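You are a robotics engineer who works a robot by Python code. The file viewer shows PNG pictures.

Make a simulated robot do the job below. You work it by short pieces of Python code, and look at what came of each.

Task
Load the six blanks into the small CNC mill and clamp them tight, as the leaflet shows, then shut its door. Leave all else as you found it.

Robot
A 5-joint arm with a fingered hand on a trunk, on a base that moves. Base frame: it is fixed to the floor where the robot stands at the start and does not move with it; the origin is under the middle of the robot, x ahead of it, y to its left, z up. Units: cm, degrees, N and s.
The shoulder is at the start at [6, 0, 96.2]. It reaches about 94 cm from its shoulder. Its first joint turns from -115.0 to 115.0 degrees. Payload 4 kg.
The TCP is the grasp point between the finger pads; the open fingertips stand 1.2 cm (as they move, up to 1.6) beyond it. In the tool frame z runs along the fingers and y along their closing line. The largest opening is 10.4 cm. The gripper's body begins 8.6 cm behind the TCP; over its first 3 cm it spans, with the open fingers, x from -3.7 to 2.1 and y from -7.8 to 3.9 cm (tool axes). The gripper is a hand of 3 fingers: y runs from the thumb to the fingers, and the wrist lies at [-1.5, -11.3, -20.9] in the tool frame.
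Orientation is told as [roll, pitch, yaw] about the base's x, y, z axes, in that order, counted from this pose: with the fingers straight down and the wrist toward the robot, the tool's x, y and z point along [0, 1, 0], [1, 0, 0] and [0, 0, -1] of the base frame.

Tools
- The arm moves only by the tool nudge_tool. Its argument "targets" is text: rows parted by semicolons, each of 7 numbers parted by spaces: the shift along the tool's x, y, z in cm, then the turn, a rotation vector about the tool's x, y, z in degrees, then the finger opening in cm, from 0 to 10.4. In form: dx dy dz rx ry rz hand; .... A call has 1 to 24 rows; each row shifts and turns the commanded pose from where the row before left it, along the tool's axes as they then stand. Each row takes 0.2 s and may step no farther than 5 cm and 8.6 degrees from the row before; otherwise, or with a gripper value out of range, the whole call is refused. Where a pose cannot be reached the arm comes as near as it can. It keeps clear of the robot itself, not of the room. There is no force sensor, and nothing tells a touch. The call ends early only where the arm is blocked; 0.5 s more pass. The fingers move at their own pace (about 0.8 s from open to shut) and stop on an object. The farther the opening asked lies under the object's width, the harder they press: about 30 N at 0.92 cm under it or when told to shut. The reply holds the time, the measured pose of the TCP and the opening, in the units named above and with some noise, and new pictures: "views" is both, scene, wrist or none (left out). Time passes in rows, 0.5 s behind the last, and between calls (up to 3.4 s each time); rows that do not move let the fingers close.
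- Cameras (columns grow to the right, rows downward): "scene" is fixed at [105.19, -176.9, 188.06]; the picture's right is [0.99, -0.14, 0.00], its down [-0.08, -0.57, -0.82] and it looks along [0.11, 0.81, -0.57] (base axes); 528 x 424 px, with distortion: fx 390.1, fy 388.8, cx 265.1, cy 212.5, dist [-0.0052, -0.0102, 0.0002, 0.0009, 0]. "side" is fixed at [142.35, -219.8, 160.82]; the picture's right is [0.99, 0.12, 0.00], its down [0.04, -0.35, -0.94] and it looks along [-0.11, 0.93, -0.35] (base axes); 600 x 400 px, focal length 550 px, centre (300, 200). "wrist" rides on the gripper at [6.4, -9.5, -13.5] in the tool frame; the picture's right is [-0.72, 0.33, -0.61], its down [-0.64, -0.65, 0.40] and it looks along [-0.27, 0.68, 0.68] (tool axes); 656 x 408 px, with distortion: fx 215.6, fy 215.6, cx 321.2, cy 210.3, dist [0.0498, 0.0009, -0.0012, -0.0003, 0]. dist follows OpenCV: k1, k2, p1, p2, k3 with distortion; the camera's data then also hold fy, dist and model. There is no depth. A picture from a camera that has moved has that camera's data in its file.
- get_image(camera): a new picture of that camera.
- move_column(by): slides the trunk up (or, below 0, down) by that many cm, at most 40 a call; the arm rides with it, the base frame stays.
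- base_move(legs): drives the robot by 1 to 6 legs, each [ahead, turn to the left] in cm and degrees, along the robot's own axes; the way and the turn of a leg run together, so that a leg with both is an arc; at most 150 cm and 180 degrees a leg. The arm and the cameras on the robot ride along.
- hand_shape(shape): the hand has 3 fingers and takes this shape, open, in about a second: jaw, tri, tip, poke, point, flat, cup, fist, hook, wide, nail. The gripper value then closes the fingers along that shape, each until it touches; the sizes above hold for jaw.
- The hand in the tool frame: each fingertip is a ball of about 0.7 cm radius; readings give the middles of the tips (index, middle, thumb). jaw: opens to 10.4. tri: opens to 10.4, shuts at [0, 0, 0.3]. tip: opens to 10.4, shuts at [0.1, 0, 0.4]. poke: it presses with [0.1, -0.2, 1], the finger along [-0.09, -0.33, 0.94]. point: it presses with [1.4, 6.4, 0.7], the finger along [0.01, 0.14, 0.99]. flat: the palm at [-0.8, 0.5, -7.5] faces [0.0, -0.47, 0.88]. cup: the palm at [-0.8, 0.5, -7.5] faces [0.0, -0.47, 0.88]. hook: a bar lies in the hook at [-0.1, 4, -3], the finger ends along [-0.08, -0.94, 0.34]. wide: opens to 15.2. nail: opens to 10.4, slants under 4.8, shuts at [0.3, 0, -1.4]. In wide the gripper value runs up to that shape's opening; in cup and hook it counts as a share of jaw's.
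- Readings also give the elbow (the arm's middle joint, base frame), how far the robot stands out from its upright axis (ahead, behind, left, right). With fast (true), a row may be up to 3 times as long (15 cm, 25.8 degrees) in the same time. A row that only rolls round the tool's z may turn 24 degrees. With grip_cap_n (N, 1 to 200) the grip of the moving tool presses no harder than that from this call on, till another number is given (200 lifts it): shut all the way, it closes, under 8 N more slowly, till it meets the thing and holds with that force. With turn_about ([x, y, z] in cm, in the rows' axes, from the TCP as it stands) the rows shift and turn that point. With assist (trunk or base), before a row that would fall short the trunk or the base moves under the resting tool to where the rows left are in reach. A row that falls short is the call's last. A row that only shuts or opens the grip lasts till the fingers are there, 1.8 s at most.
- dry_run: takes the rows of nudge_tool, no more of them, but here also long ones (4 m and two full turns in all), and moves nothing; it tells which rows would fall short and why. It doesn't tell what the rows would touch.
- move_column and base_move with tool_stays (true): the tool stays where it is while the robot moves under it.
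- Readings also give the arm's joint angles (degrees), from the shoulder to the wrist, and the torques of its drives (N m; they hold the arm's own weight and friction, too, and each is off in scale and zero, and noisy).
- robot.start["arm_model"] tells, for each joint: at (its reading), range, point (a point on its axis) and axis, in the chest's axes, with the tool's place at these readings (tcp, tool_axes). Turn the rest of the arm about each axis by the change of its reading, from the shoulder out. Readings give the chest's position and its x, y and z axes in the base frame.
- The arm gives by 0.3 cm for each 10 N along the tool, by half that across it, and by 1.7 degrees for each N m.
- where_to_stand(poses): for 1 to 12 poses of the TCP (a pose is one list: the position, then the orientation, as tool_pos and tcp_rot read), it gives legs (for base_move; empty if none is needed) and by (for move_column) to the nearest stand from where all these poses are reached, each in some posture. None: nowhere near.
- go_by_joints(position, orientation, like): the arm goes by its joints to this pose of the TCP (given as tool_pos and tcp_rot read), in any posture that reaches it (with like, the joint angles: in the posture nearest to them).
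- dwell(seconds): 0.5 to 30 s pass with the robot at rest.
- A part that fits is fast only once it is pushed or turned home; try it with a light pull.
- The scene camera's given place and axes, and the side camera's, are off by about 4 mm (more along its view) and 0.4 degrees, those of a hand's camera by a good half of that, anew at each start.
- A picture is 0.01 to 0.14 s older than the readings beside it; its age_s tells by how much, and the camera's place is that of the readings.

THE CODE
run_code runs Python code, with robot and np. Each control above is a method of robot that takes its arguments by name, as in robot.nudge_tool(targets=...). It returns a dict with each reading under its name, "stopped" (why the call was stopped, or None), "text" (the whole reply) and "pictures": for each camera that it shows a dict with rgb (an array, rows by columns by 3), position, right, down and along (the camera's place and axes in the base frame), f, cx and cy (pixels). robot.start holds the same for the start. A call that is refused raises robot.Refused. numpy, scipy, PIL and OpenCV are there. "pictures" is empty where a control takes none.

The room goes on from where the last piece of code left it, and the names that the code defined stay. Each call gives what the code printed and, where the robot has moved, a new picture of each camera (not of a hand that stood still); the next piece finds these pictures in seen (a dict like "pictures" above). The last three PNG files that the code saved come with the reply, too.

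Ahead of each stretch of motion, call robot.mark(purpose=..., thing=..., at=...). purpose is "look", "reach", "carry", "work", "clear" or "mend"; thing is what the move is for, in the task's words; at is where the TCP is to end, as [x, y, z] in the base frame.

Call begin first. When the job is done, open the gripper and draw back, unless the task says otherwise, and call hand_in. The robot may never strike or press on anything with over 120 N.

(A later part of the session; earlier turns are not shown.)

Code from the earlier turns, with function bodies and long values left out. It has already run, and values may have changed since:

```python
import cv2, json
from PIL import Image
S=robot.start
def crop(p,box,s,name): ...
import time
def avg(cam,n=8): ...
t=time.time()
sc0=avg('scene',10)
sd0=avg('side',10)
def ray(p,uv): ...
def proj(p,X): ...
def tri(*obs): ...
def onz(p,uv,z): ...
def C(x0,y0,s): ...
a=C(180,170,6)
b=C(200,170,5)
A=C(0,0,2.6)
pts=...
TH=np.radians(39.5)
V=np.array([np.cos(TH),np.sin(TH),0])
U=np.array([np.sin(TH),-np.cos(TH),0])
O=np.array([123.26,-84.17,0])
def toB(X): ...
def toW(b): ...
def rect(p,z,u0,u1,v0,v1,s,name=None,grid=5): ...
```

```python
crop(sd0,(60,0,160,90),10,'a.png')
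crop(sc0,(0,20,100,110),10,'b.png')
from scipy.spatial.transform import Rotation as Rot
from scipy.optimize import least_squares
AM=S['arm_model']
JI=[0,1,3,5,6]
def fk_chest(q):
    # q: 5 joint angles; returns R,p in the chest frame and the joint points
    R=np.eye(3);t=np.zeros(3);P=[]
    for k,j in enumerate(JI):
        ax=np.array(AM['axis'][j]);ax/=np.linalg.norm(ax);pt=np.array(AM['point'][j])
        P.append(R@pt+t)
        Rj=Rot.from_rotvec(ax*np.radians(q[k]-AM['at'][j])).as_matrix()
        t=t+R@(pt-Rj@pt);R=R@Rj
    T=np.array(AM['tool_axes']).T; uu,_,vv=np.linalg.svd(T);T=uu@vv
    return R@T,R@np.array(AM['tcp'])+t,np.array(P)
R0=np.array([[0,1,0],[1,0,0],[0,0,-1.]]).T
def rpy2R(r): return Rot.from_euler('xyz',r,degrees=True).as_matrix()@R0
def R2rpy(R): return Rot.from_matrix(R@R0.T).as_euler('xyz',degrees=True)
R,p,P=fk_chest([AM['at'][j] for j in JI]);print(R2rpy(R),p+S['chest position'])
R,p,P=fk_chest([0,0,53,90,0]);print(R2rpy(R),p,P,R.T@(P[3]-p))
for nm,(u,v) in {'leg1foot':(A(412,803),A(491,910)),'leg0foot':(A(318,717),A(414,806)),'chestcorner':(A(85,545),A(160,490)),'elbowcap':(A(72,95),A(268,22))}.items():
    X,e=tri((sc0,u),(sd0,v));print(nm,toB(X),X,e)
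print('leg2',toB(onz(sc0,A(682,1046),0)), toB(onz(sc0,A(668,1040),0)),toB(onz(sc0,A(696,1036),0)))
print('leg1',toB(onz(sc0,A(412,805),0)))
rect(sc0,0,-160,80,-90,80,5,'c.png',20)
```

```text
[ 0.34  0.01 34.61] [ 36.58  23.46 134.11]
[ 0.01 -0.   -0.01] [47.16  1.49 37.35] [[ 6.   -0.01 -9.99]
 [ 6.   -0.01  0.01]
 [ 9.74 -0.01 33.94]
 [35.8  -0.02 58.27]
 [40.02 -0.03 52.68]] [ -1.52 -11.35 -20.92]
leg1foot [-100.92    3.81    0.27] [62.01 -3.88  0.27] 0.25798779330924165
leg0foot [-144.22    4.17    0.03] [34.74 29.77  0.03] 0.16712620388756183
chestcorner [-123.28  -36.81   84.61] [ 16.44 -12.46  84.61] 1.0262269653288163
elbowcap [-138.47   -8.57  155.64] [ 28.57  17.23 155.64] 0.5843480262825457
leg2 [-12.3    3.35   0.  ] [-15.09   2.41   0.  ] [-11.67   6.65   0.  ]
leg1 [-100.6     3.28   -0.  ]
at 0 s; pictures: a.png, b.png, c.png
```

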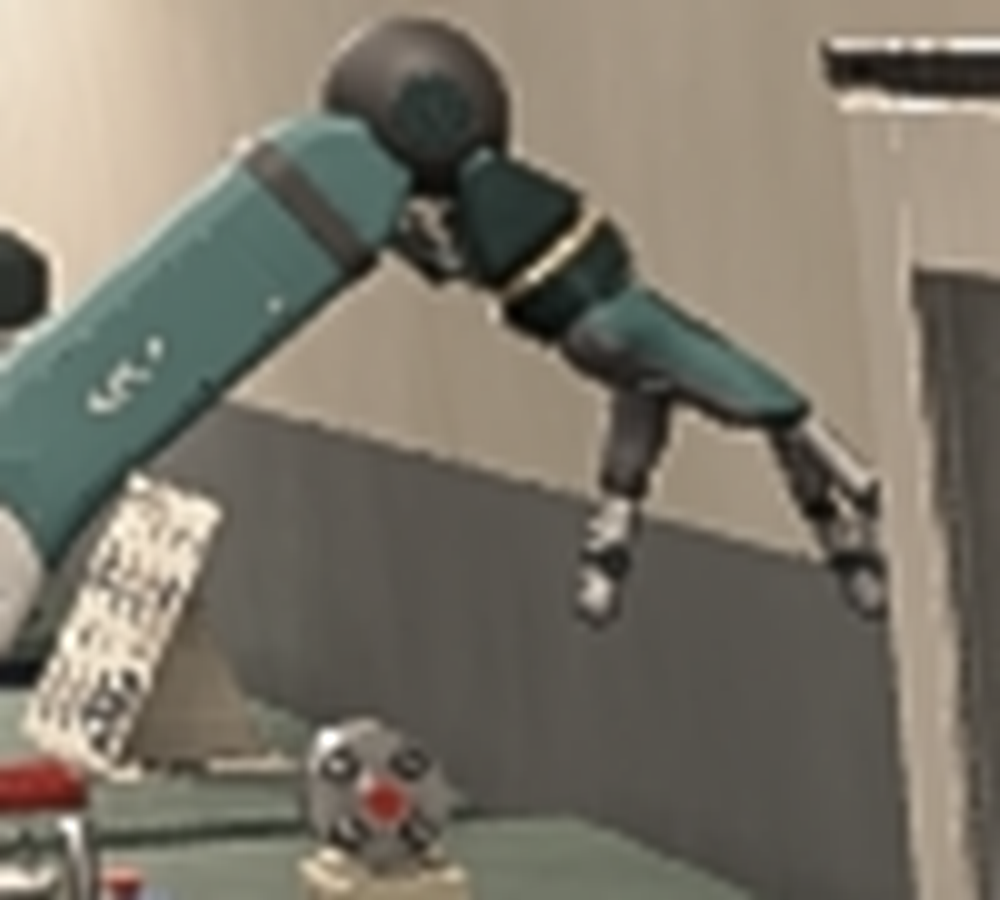

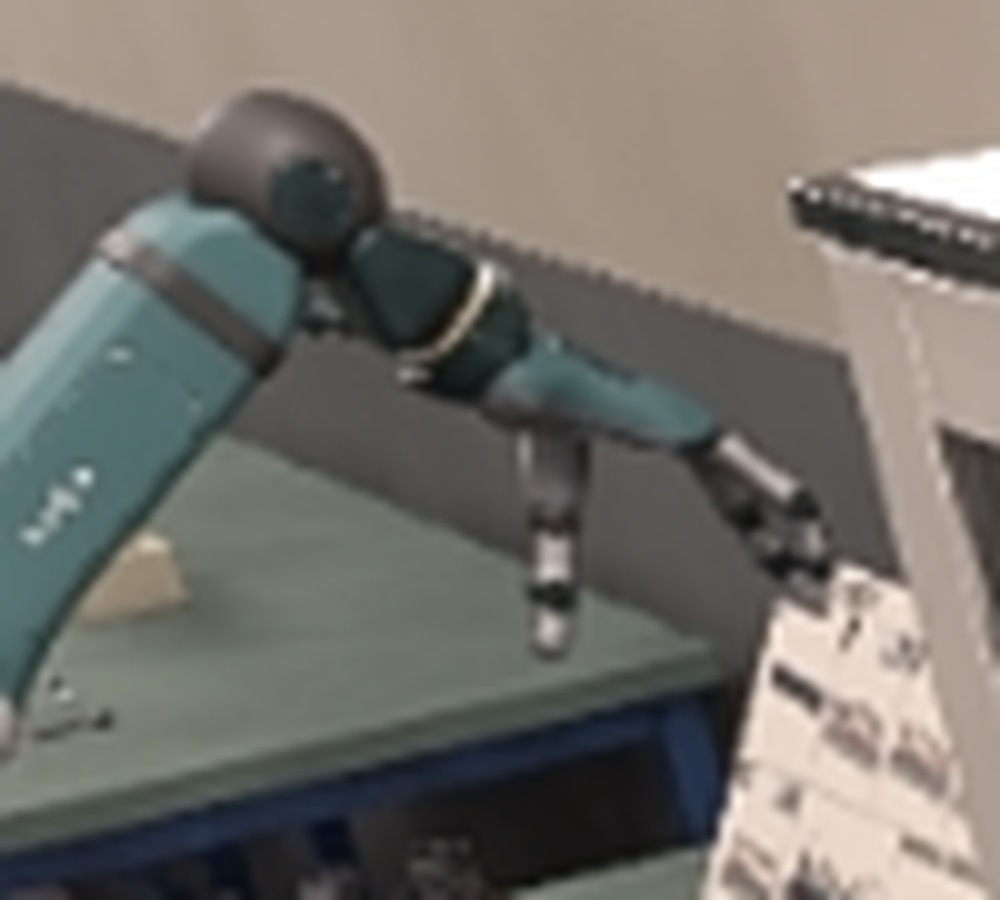

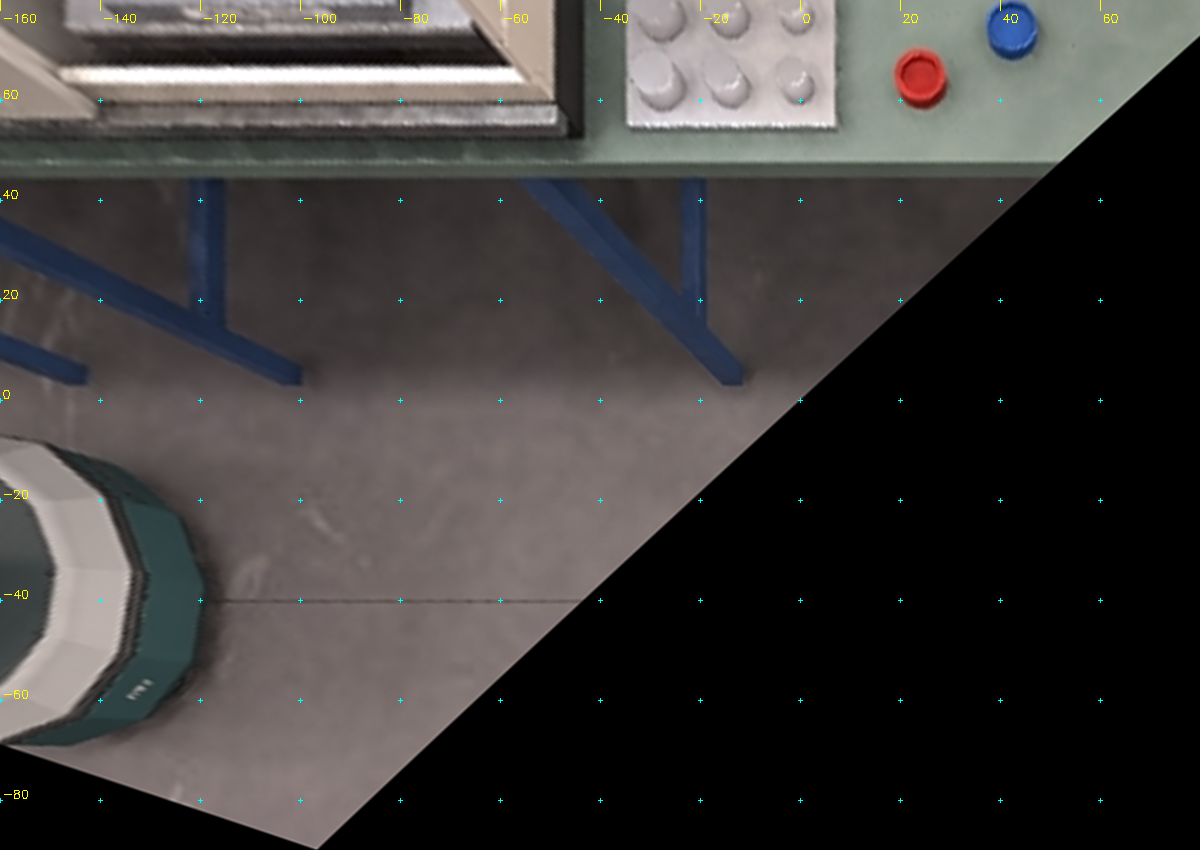

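```python
np.set_printoptions(precision=3)
for i in range(5):
    r=robot.get_image(camera='wrist');p=r['pictures']['wrist'];print(p['position'],p['along'],p['right'])
print({k:v for k,v in r.items() if k!='pictures'})
print(robot.dry_run(targets='0 0 0 0 0 0 10.4'))
for t in ['0 0 0 0 0 2 10.4','0 0 0 0 0 5 10.4','0 0 0 0 0 20 10.4','3 0 0 0 0 0 10.4','0 0 0 0 12 16 10.4']:
    print(t,robot.dry_run(targets=t)['text'])
import inspect
print([m for m in dir(robot) if not m.startswith('_')])
```

```text
[ 25.14  23.27 147.54] [ 0.714  0.17  -0.679] [ 0.678 -0.409  0.61 ]
[ 25.14  23.27 147.54] [ 0.714  0.17  -0.679] [ 0.678 -0.409  0.61 ]
[ 25.14  23.27 147.54] [ 0.714  0.17  -0.679] [ 0.678 -0.409  0.61 ]
[ 25.14  23.27 147.54] [ 0.714  0.17  -0.679] [ 0.678 -0.409  0.61 ]
[ 25.14  23.27 147.54] [ 0.714  0.17  -0.679] [ 0.678 -0.409  0.61 ]
{'stopped': None, 'text': 'taken', 'taken': ''}
{'stopped': None, 'text': 'every row is in reach\nfingertips at the last pose, as now bent (base frame): [[41.0, 27.2, 133.7], [42.1, 25.8, 133.6], [31.8, 20.0, 133.8]]', 'every row is in reach': '', 'fingertips at the last pose, as now bent (base frame)': [[41.0, 27.2, 133.7], [42.1, 25.8, 133.6], [31.8, 20.0, 133.8]], 'pictures': {}}
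0 0 0 0 0 2 10.4 every row is in reach
fingertips at the last pose, as now bent (base frame): [[41.2, 27.0, 133.7], [42.2, 25.6, 133.6], [31.6, 20.2, 133.8]]
0 0 0 0 0 5 10.4 would fall short: row 1 (row 1: the arm can't take that pose from this posture; short by 0.2 cm and 3.0 degrees; no clear posture reaches the last pose from here; with assist the robot looks for a place from which the rows are in reach)
fingertips at the last pose, as now bent (base frame): [[41.4, 26.8, 133.7], [42.3, 25.3, 133.6], [31.5, 20.5, 133.8]]
0 0 0 0 0 20 10.4 would fall short: row 1 (row 1: the arm can't take that pose from this posture; short by 0.1 cm and 19.0 degrees; no clear posture reaches the last pose from here; it does with the tool turned by [15.0, 4.0, 0.0] degrees about the base axes; with assist the robot looks for a place from which the rows are in reach)
fingertips at the last pose, as now bent (base frame): [[42.1, 25.4, 133.7], [42.6, 23.8, 133.6], [30.9, 21.9, 133.8]]
3 0 0 0 0 0 10.4 would fall short: row 1 (row 1: the arm can't take that pose from this posture; short by 2.2 cm and 1.0 degrees; no clear posture reaches the last pose from here; with assist the robot looks for a place from which the rows are in reach)
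fingertips at the last pose, as now bent (base frame): [[39.3, 29.6, 133.8], [40.4, 28.3, 133.6], [30.0, 22.5, 133.9]]
0 0 0 0 12 16 10.4 every row is in reach
fingertips at the last pose, as now bent (base frame): [[41.9, 25.8, 133.7], [42.5, 24.3, 133.2], [31.0, 21.5, 134.0]]
['Refused', 'start']
at 0 s; pictures: scene, wrist, side
```

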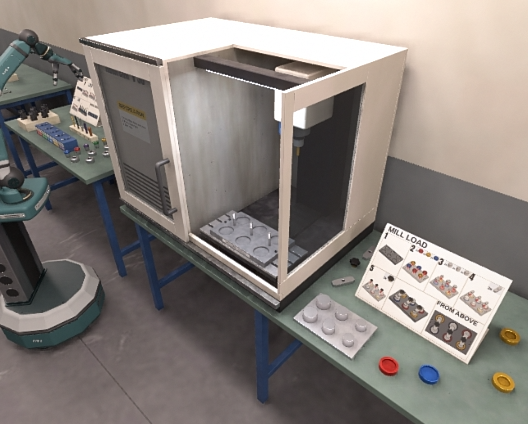

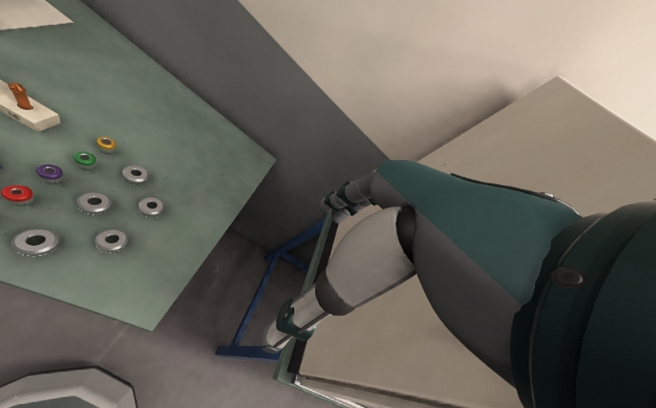

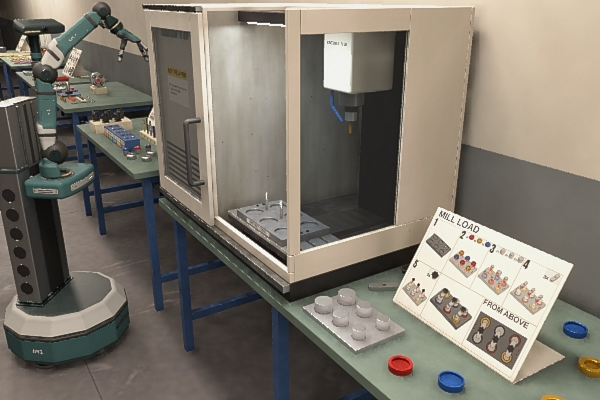

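```python
np.set_printoptions(precision=2)
RB=np.array([U,V,[0,0,1]])  # world->bench rotation
HB=50.5 # bench heading = world heading + HB
LOG=[]
st=dict(S)
def upd(r,show=True):
    global st
    st={**st,**{k:v for k,v in r.items() if k!='pictures'}}
    LOG.append({k:v for k,v in r.items() if k not in('pictures','text')})
    if show:
        b=st['robot x, y, heading']
        print('t',st['time'],'stop',r.get('stopped'),'| tcpB',toB(st['tool_pos']),'w',st['width'],'q',[st['joint angles'][j] for j in JI],'| base',toB([b[0],b[1],st['chest position'][2]]),round(b[2]+HB,2))
    return r
def mark(purpose,thing,atB): robot.mark(purpose=purpose,thing=thing,at=[round(float(x),1) for x in toW(atB)])
def base_now():
    b=st['robot x, y, heading'];p=toB([b[0],b[1],0]);return np.array([p[0],p[1],b[2]+HB])
def sim_legs(b,legs):
    x,y,h=b
    for L,t in legs:
        a=np.radians(h);th=np.radians(t)
        if abs(th)<1e-6: x+=L*np.cos(a);y+=L*np.sin(a)
        else: x+=L/th*(np.sin(a+th)-np.sin(a));y+=-L/th*(np.cos(a+th)-np.cos(a))
        h+=t
    return np.array([x,y,h])
goal=np.array([-0.6,-50.5,20])
f=lambda x:sim_legs(base_now(),[[0,x[0]],[x[1],0],[45,x[2]]])-goal
x=least_squares(f,[-55,100,25]).x;legs=[[0,x[0]],[x[1],0],[45,x[2]]];print(legs)
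mark('reach','red ring',[26,-16,150])
r=upd(robot.move_column(by=16))
r=upd(robot.base_move(legs=[[round(a,1),round(b,1)] for a,b in legs]));print(r['text'])
```

```text
[[0, np.float64(-58.400985013495166)], [np.float64(99.34563788546365), 0], [45, np.float64(27.900985013495166)]]
t 2.5 stop None | tcpB [-138.      1.62  150.04] w 10.35 q [-35.0, -3.8, 55.9, 91.0, 0.5] | base [-143.31  -41.54  111.9 ] 50.5
t 12.6 stop None | tcpB [ 24.61 -18.81 150.2 ] w 10.35 q [-35.1, -3.7, 55.6, 91.1, 0.6] | base [ -2.09 -52.58 112.06] 19.0
time: 12.6
tool_pos: [124.4, -115.13, 150.2]
tcp_rot: [0.3, -0.2, 3.2]
width: 10.35
shape: jaw
fingertips: [[0.63, 5.78, 0.29], [-1.13, 5.9, 0.38], [0.01, -5.85, 0.22]]
joint angles: [-35.1, -3.7, 0.0, 55.6, 0.0, 91.1, 0.6]
joint torques: [0.52, -7.38, -0.73, -5.34, 0.06, -0.83, 0.06]
elbow: [87.75, -119.16, 146.11]
trunk travel left (down, up): [-63.3, 35.7]
robot x, y, heading: [81.36, -116.0, -31.5]
stands out: [43.8, 28.6, 32.6, 32.6]
chest position: [81.1, -116.17, 112.06]
chest axes: [[0.8536, -0.5209, 0.0009], [0.5209, 0.8536, 0.0], [-0.0008, 0.0005, 1.0]]
at 13 s; pictures: scene, wrist, side
```

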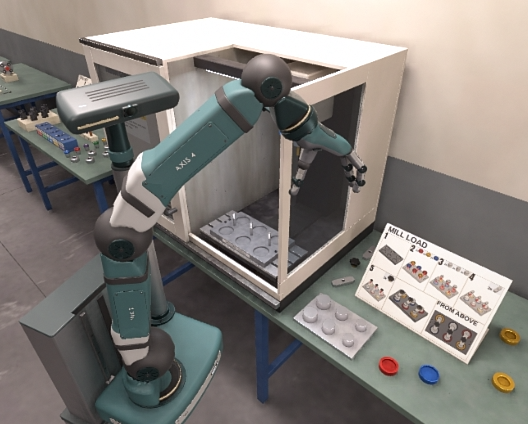

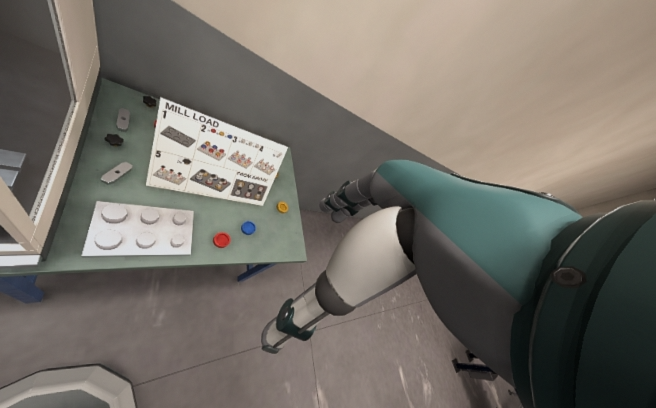

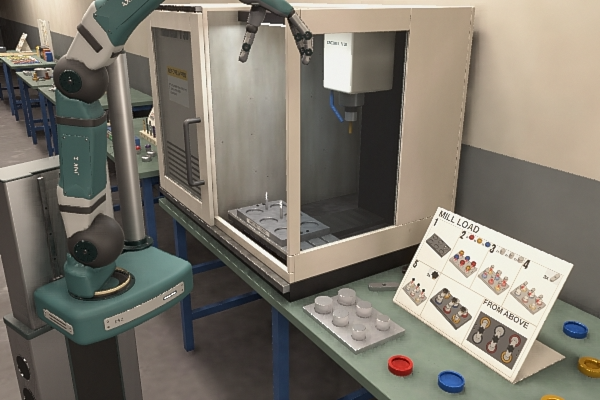

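```python
sc1=avg('scene',4);sd1=avg('side',4);w1=avg('wrist',8)
crop(w1,(60,60,330,300),5,'a.png')
rect(w1,80,-10,100,-10,75,12,'b.png',10)
crop(sc1,(220,40,380,210),7,'c.png')
def chestT():
    ax=np.array(st['chest axes']).T;uu,_,vv=np.linalg.svd(ax);return uu@vv,np.array(st['chest position'])
Rc,pc=chestT()
X,e=tri((sc1,(164,313)),(sd1,(137,243)));print('mast foot',Rc.T@(X-pc),e)
X,e=tri((sc1,(120,160)),(sd1,(117,50)));print('mast up',Rc.T@(X-pc),e)
print('table FR',toB(onz(w1,(306,261),78.8)),'BR',toB(onz(w1,(290,147),78.8)))
R,p,P=fk_chest([st['joint angles'][j] for j in JI]);print(Rc@p+pc,st['tool_pos'],R2rpy(Rc@R))
Rt=rpy2R(st['tcp_rot']);print(Rt.T@(w1['position']-st['tool_pos']),Rt.T@w1['right'],Rt.T@w1['down'],Rt.T@w1['along'])
w0=S['pictures']['wrist'];Rt=rpy2R(S['tcp_rot']);print(Rt.T@(w0['position']-S['tool_pos']),Rt.T@w0['right'],Rt.T@w0['down'],Rt.T@w0['along'])
```

```text
mast foot [-2.82 16.48 -9.06] 0.09764325762707964
mast up [-7.55 19.31 36.8 ] 0.6901307797387013
table FR [75.29 -2.33 78.8 ] BR [75.09 66.86 78.8 ]
[ 124.51 -115.26  150.13] [124.4, -115.13, 150.2] [ 0.34 -0.05  3.22]
[  6.41  -9.44 -13.36] [-0.72  0.33 -0.61] [-0.64 -0.65  0.4 ] [-0.27  0.68  0.68]
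[  6.45  -9.62 -13.41] [-0.72  0.33 -0.61] [-0.64 -0.65  0.4 ] [-0.27  0.68  0.68]
at 13 s; pictures: a.png, b.png, c.png
```

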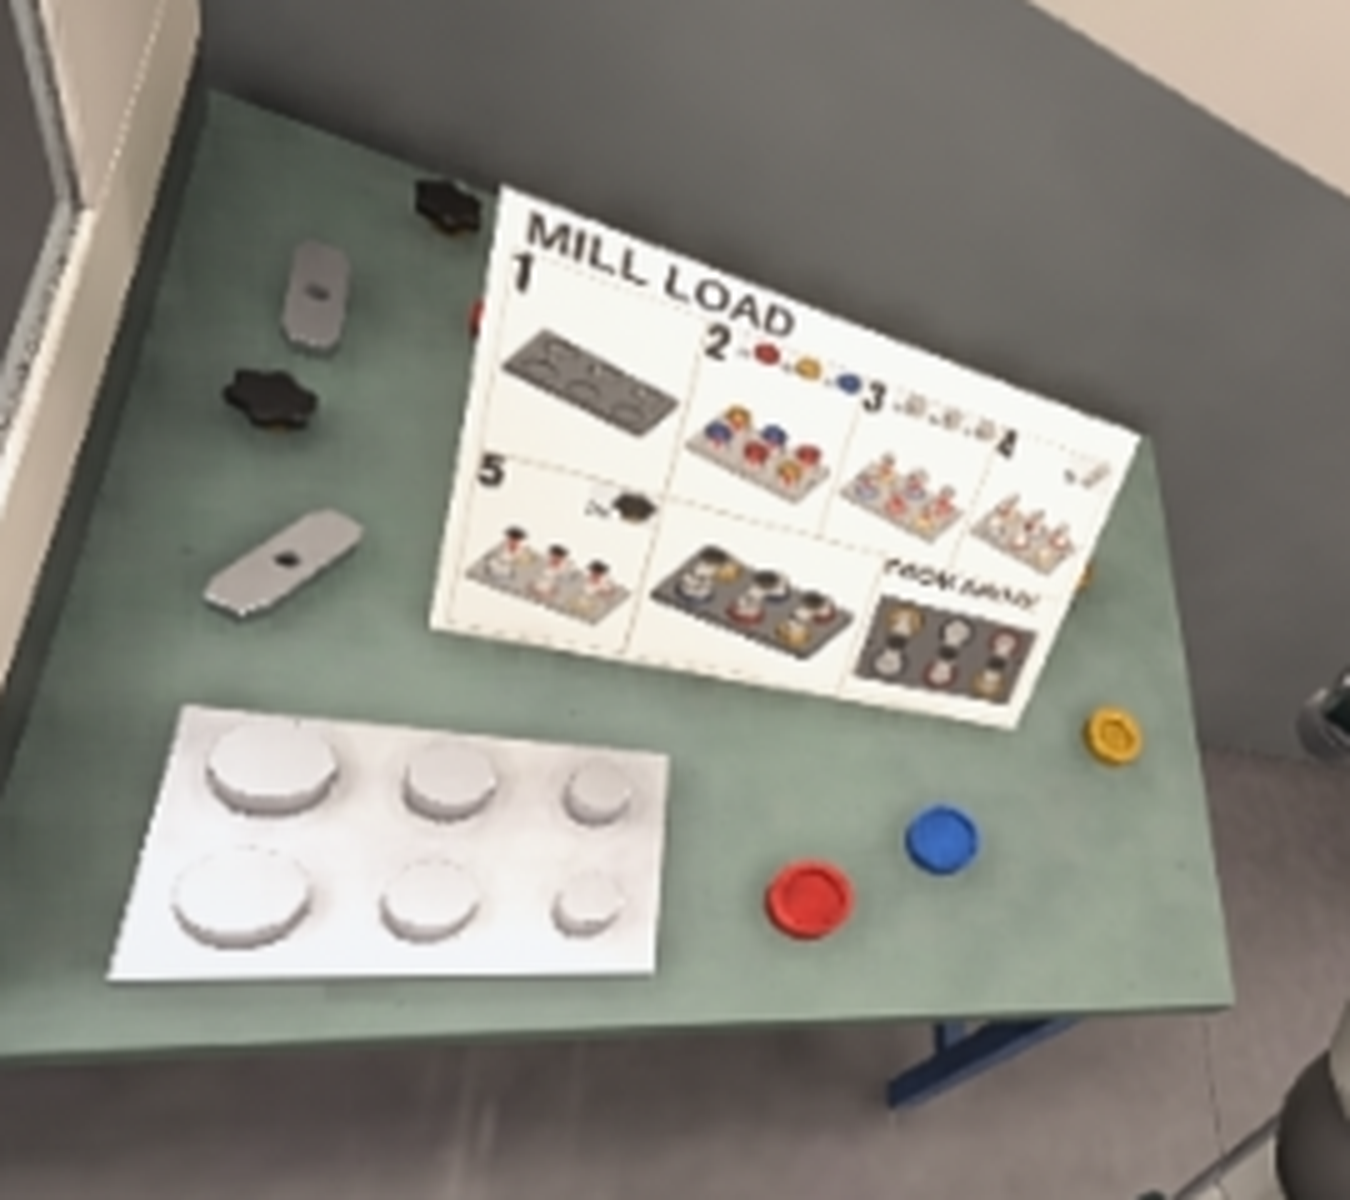

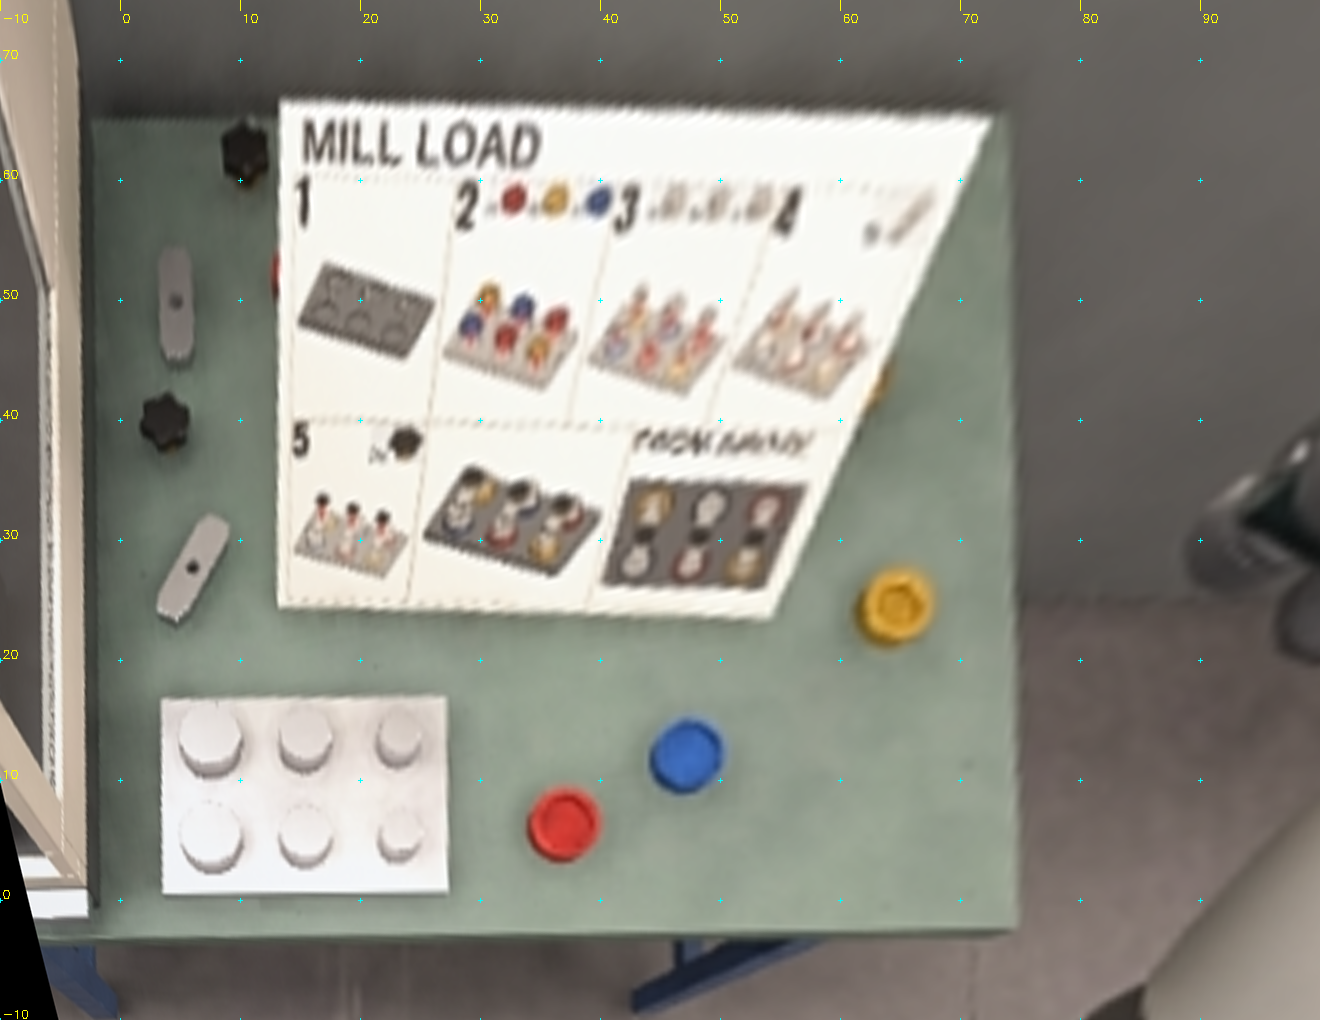

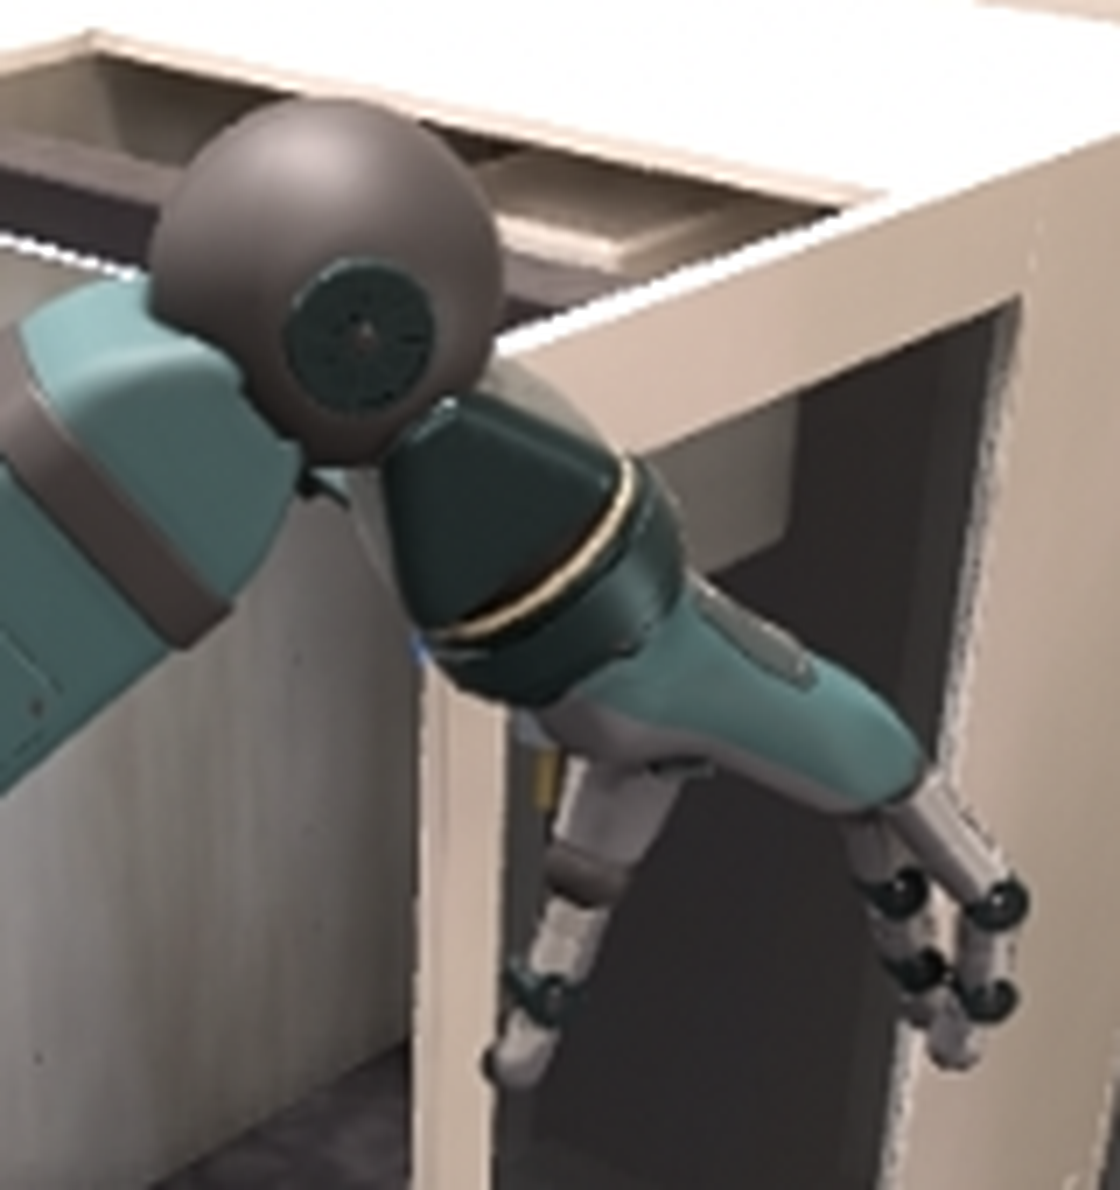

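```python
def tips_world():
    Rt=rpy2R(st['tcp_rot']);return np.array(st['tool_pos'])+np.array(st['fingertips'])@Rt.T
def overlay(p,Xs,box,s,name=None):
    im=np.array(Image.fromarray(p['rgb']).crop(box).resize((int((box[2]-box[0])*s),int((box[3]-box[1])*s)),Image.LANCZOS))
    for q in proj(p,Xs):
        cv2.drawMarker(im,(int(round((q[0]+.5-box[0])*s)),int(round((q[1]+.5-box[1])*s))),(255,0,255),cv2.MARKER_CROSS,11,1)
    if name: Image.fromarray(im).save(name)
    return im
R,p,P=fk_chest([st['joint angles'][j] for j in JI]);Xs=np.vstack([tips_world(),P@Rc.T+pc])
overlay(sc1,Xs,(90,40,390,424),3,'a.png');overlay(sd1,Xs,(40,0,340,300),4,'b.png');overlay(w1,Xs[:3],(240,150,440,370),4,'c.png')
def fkW(q):
    Rc,pc=chestT();R,p,P=fk_chest(q);return Rc@R,Rc@p+pc
def rows_between(poses,R,p,w):
    out=[]
    for i,(R2,p2) in enumerate(poses):
        out.append(list(R.T@(p2-p))+list(Rot.from_matrix(R.T@R2).as_rotvec(degrees=True))+[w[i] if hasattr(w,'__len__') else w]);R,p=R2,p2
    return out
def txt(rows): return '; '.join(' '.join('%.3f'%x for x in r) for r in rows)
q0=np.array([st['joint angles'][j] for j in JI])
for q1 in ([-105,-4,56,91,0.5],[-105,40,50,53,0],[-105,-15,145,13,0]):
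    qs=[np.array([q0[0],*(q0[1:]+(np.array(q1[1:])-q0[1:])*t)]) for t in np.linspace(0,1,11)[1:]]+[np.array([a,*q1[1:]]) for a in np.arange(-40,-111,-5)[:14]]
    print(robot.dry_run(targets=txt(rows_between([fkW(q) for q in qs],*fkW(q0),10.4)))['text'])
```

```text
would fall short: row 20, 21, 22, 23, 24 (row 20: the arm would meet the robot's body; short by 3.0 cm and 4.0 degrees; the last pose is in reach with the trunk moved by 15.0 cm; with assist the robot looks for a place from which the rows are in reach)
fingertips at the last pose, as now bent (base frame): [[96.7, -76.2, 149.7], [98.4, -76.6, 149.6], [93.9, -87.6, 149.8]]
would fall short: row 24 (row 24: the arm would meet the robot's body; short by 1.9 cm and 2.0 degrees; the last pose is in reach with the trunk moved by 20.0 cm; with assist the robot looks for a place from which the rows are in reach)
fingertips at the last pose, as now bent (base frame): [[106.0, -44.6, 118.1], [107.7, -45.0, 118.0], [103.3, -56.0, 118.2]]
every row is in reach
fingertips at the last pose, as now bent (base frame): [[95.9, -78.8, 104.6], [97.6, -79.2, 104.5], [93.2, -90.2, 104.7]]
at 13 s; pictures: scene, wrist, side, a.png, b.png, c.png
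```

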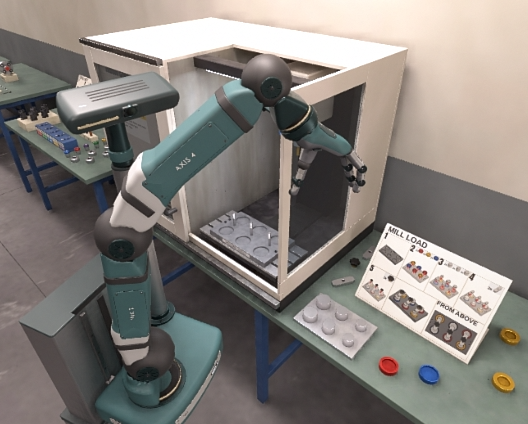

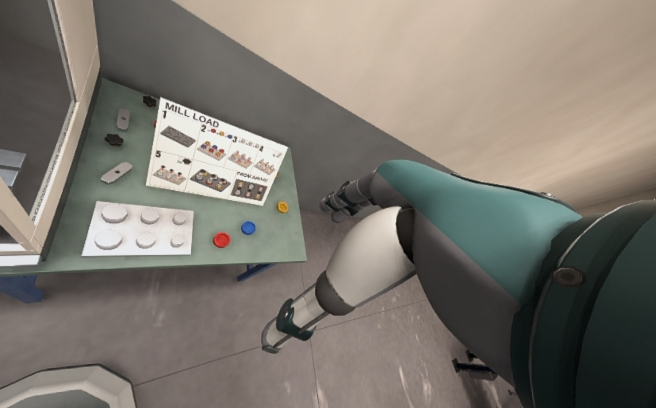

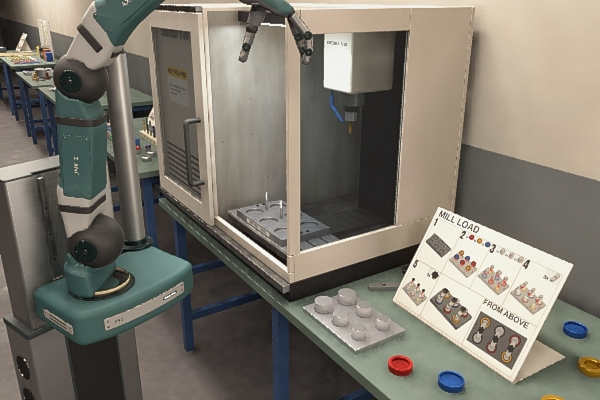

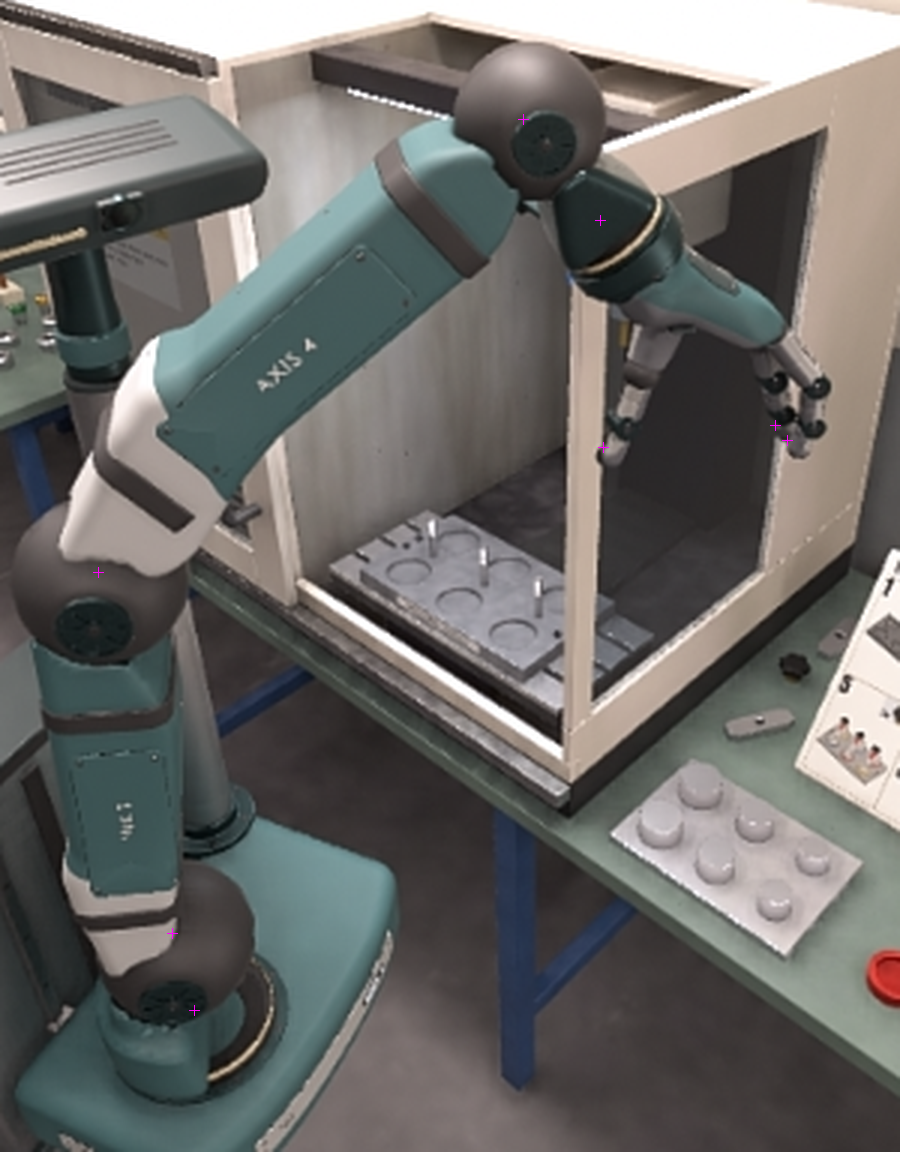

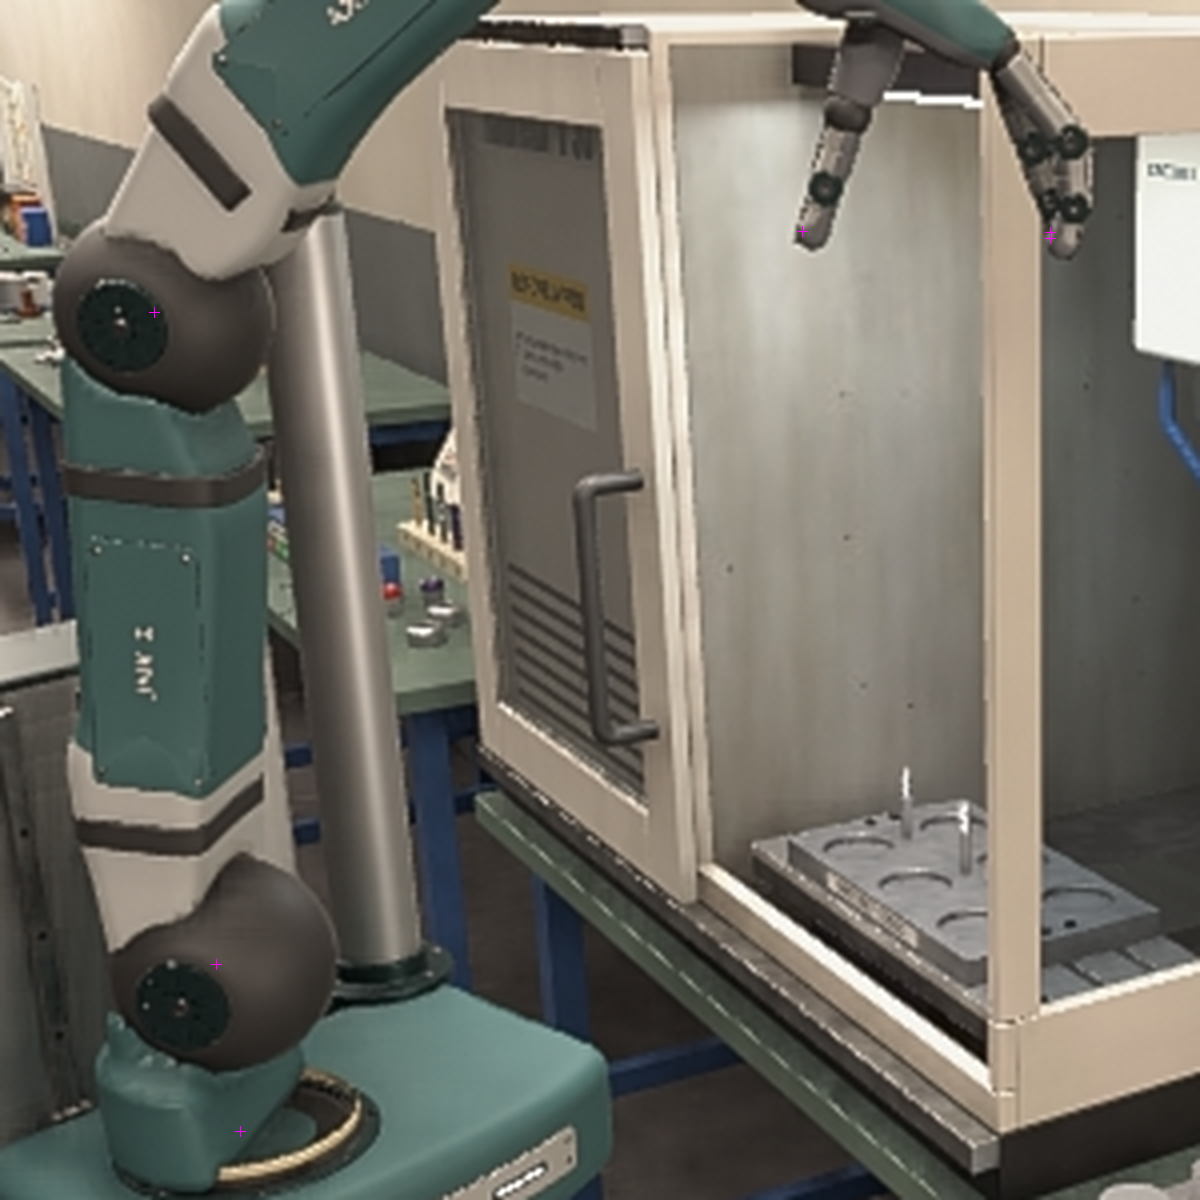

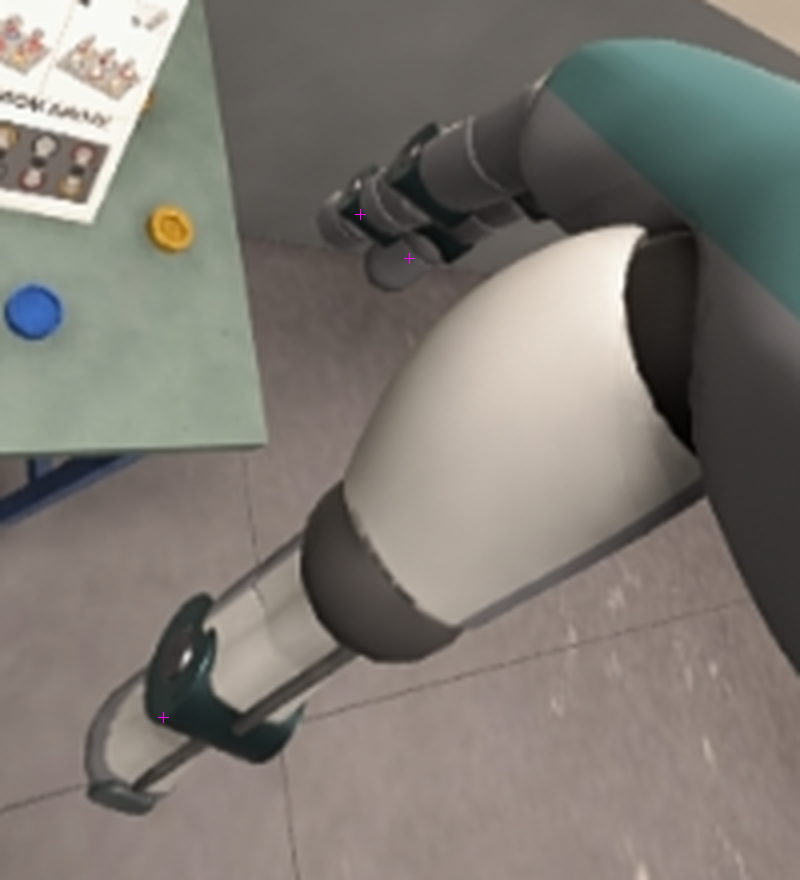

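```python
FT='fingertips at the last pose, as now bent (base frame)'
def cmd_pose():
    w=min(st['width'],10.4)
    g=lambda d:np.array(robot.dry_run(targets='%f %f %f 0 0 0 %.2f'%(*d,w))[FT])
    a0=g([0,0,0]);z=(g([0,0,390])-a0).mean(0);y=(g([0,390,0])-a0).mean(0)
    z/=np.linalg.norm(z);y-=z*(y@z);y/=np.linalg.norm(y);R=np.array([np.cross(y,z),y,z]).T
    return R,(a0-np.array(st['fingertips'])@R.T).mean(0)
t=time.time();Rcm,pcm=cmd_pose();print(time.time()-t,R2rpy(Rcm),pcm,st['tool_pos'],st['tcp_rot'])
Rcm,pcm=cmd_pose();print(R2rpy(Rcm),pcm)
print(Rcm.T@(w1['position']-pcm));np.set_printoptions(precision=4);print(Rcm.T@w1['right'],Rcm.T@w1['down'],Rcm.T@w1['along']);np.set_printoptions(precision=2)
c=C(220,40,7);d=C(40,0,4)
Rt=rpy2R(st['tcp_rot']);pt=np.array(st['tool_pos'])
for k,(u,v) in {'thumb tip':(c(520,1060),d(811,233)),'thumb j':(c(535,995),d(825,188)),'thumb j2':(c(585,875),d(847,115)),'mid tip':(c(952,1042),d(1067,242)),'mid dip':(c(985,992),d(1075,207)),'mid pip':(c(995,900),d(1072,142)),'idx dip':(c(915,962),d(1050,203)),'idx pip':(c(895,888),d(1036,145)),'mid mcp':(c(905,780),d(1003,62))}.items():
    X,e=tri((sc1,u),(sd1,v));print(k,Rt.T@(X-pt),round(e,2))
print('thing on floor',toB(onz(w1,(457,367),3)))
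```

```text
Traceback (most recent call last):
  File "code10", line 8, in <module>
    t=time.time();Rcm,pcm=cmd_pose();print(time.time()-t,R2rpy(Rcm),pcm,st['tool_pos'],st['tcp_rot'])
                          ~~~~~~~~^^
  File "code10", line 5, in cmd_pose
    a0=g([0,0,0]);z=(g([0,0,390])-a0).mean(0);y=(g([0,390,0])-a0).mean(0)
                     ~^^^^^^^^^^^
  File "code10", line 4, in <lambda>
    g=lambda d:np.array(robot.dry_run(targets='%f %f %f 0 0 0 %.2f'%(*d,w))[FT])
                        ~~~~~~~~~~~~~^^^^^^^^^^^^^^^^^^^^^^^^^^^^^^^^^^^^^^
Refused: 390.0 is not a number from -150 to 150
at 13 s; pictures: scene, wrist, side
```

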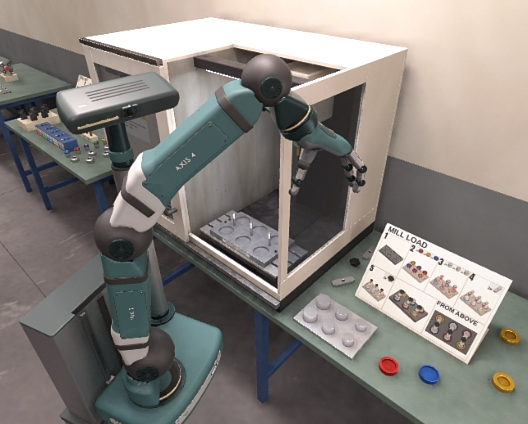

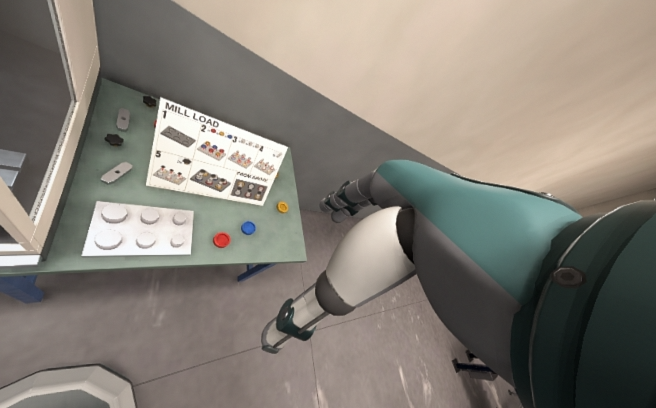

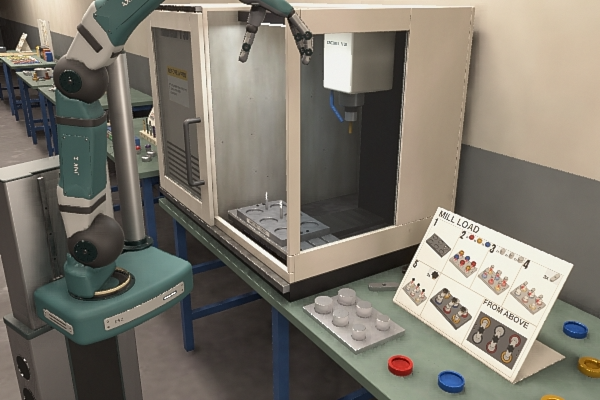

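```python
def cmd_pose():
    w=min(st['width'],10.4)
    g=lambda d:np.array(robot.dry_run(targets='%f %f %f 0 0 0 %.2f'%(*d,w))[FT])
    a0=g([0,0,0]);z=(g([0,0,-150])-a0).mean(0)*-1;y=(g([0,150,0])-a0).mean(0)
    z/=np.linalg.norm(z);y-=z*(y@z);y/=np.linalg.norm(y);R=np.array([np.cross(y,z),y,z]).T
    return R,(a0-np.array(st['fingertips'])@R.T).mean(0)
t=time.time();Rcm,pcm=cmd_pose();print(time.time()-t,R2rpy(Rcm),pcm,st['tool_pos'],st['tcp_rot'])
Rcm,pcm=cmd_pose();print(R2rpy(Rcm),pcm)
print(Rcm.T@(w1['position']-pcm));np.set_printoptions(precision=4);print(Rcm.T@w1['right'],Rcm.T@w1['down'],Rcm.T@w1['along']);np.set_printoptions(precision=2)
c=C(220,40,7);d=C(40,0,4)
Rt=rpy2R(st['tcp_rot']);pt=np.array(st['tool_pos'])
for k,(u,v) in {'thumb tip':(c(520,1060),d(811,233)),'thumb j':(c(535,995),d(825,188)),'thumb j2':(c(585,875),d(847,115)),'mid tip':(c(952,1042),d(1067,242)),'mid dip':(c(985,992),d(1075,207)),'mid pip':(c(995,900),d(1072,142)),'idx dip':(c(915,962),d(1050,203)),'idx pip':(c(895,888),d(1036,145)),'mid mcp':(c(905,780),d(1003,62))}.items():
    X,e=tri((sc1,u),(sd1,v));print(k,Rt.T@(X-pt),round(e,2))
print('thing on floor',toB(onz(w1,(457,367),3)))
```

```text
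1.5823390483856201 [ 0.36 -0.01  3.25] [ 124.58 -115.22  150.  ] [124.4, -115.13, 150.2] [0.3, -0.2, 3.2]
[ 0.36 -0.01  3.25] [ 124.58 -115.22  150.  ]
[  6.53  -9.66 -13.52]
[-0.7195  0.3263 -0.613 ] [-0.6412 -0.6515  0.4057] [-0.267   0.6849  0.6778]
thumb tip [-0.76 -5.36  0.28] 0.06
thumb j [-0.41 -4.81 -1.61] 0.23
thumb j2 [-0.21 -3.63 -4.9 ] 0.16
mid tip [-1.53  6.61  0.63] 0.14
mid dip [-1.94  7.07 -1.05] 0.04
mid pip [-1.99  6.92 -3.9 ] 0.05
idx dip [-0.07  5.82 -1.05] 0.03
idx pip [-0.04  5.07 -3.53] 0.19
mid mcp [-1.86  3.93 -7.45] 0.11
thing on floor [ 330.27 -112.4     3.  ]
at 13 s; pictures: scene, wrist, side
```

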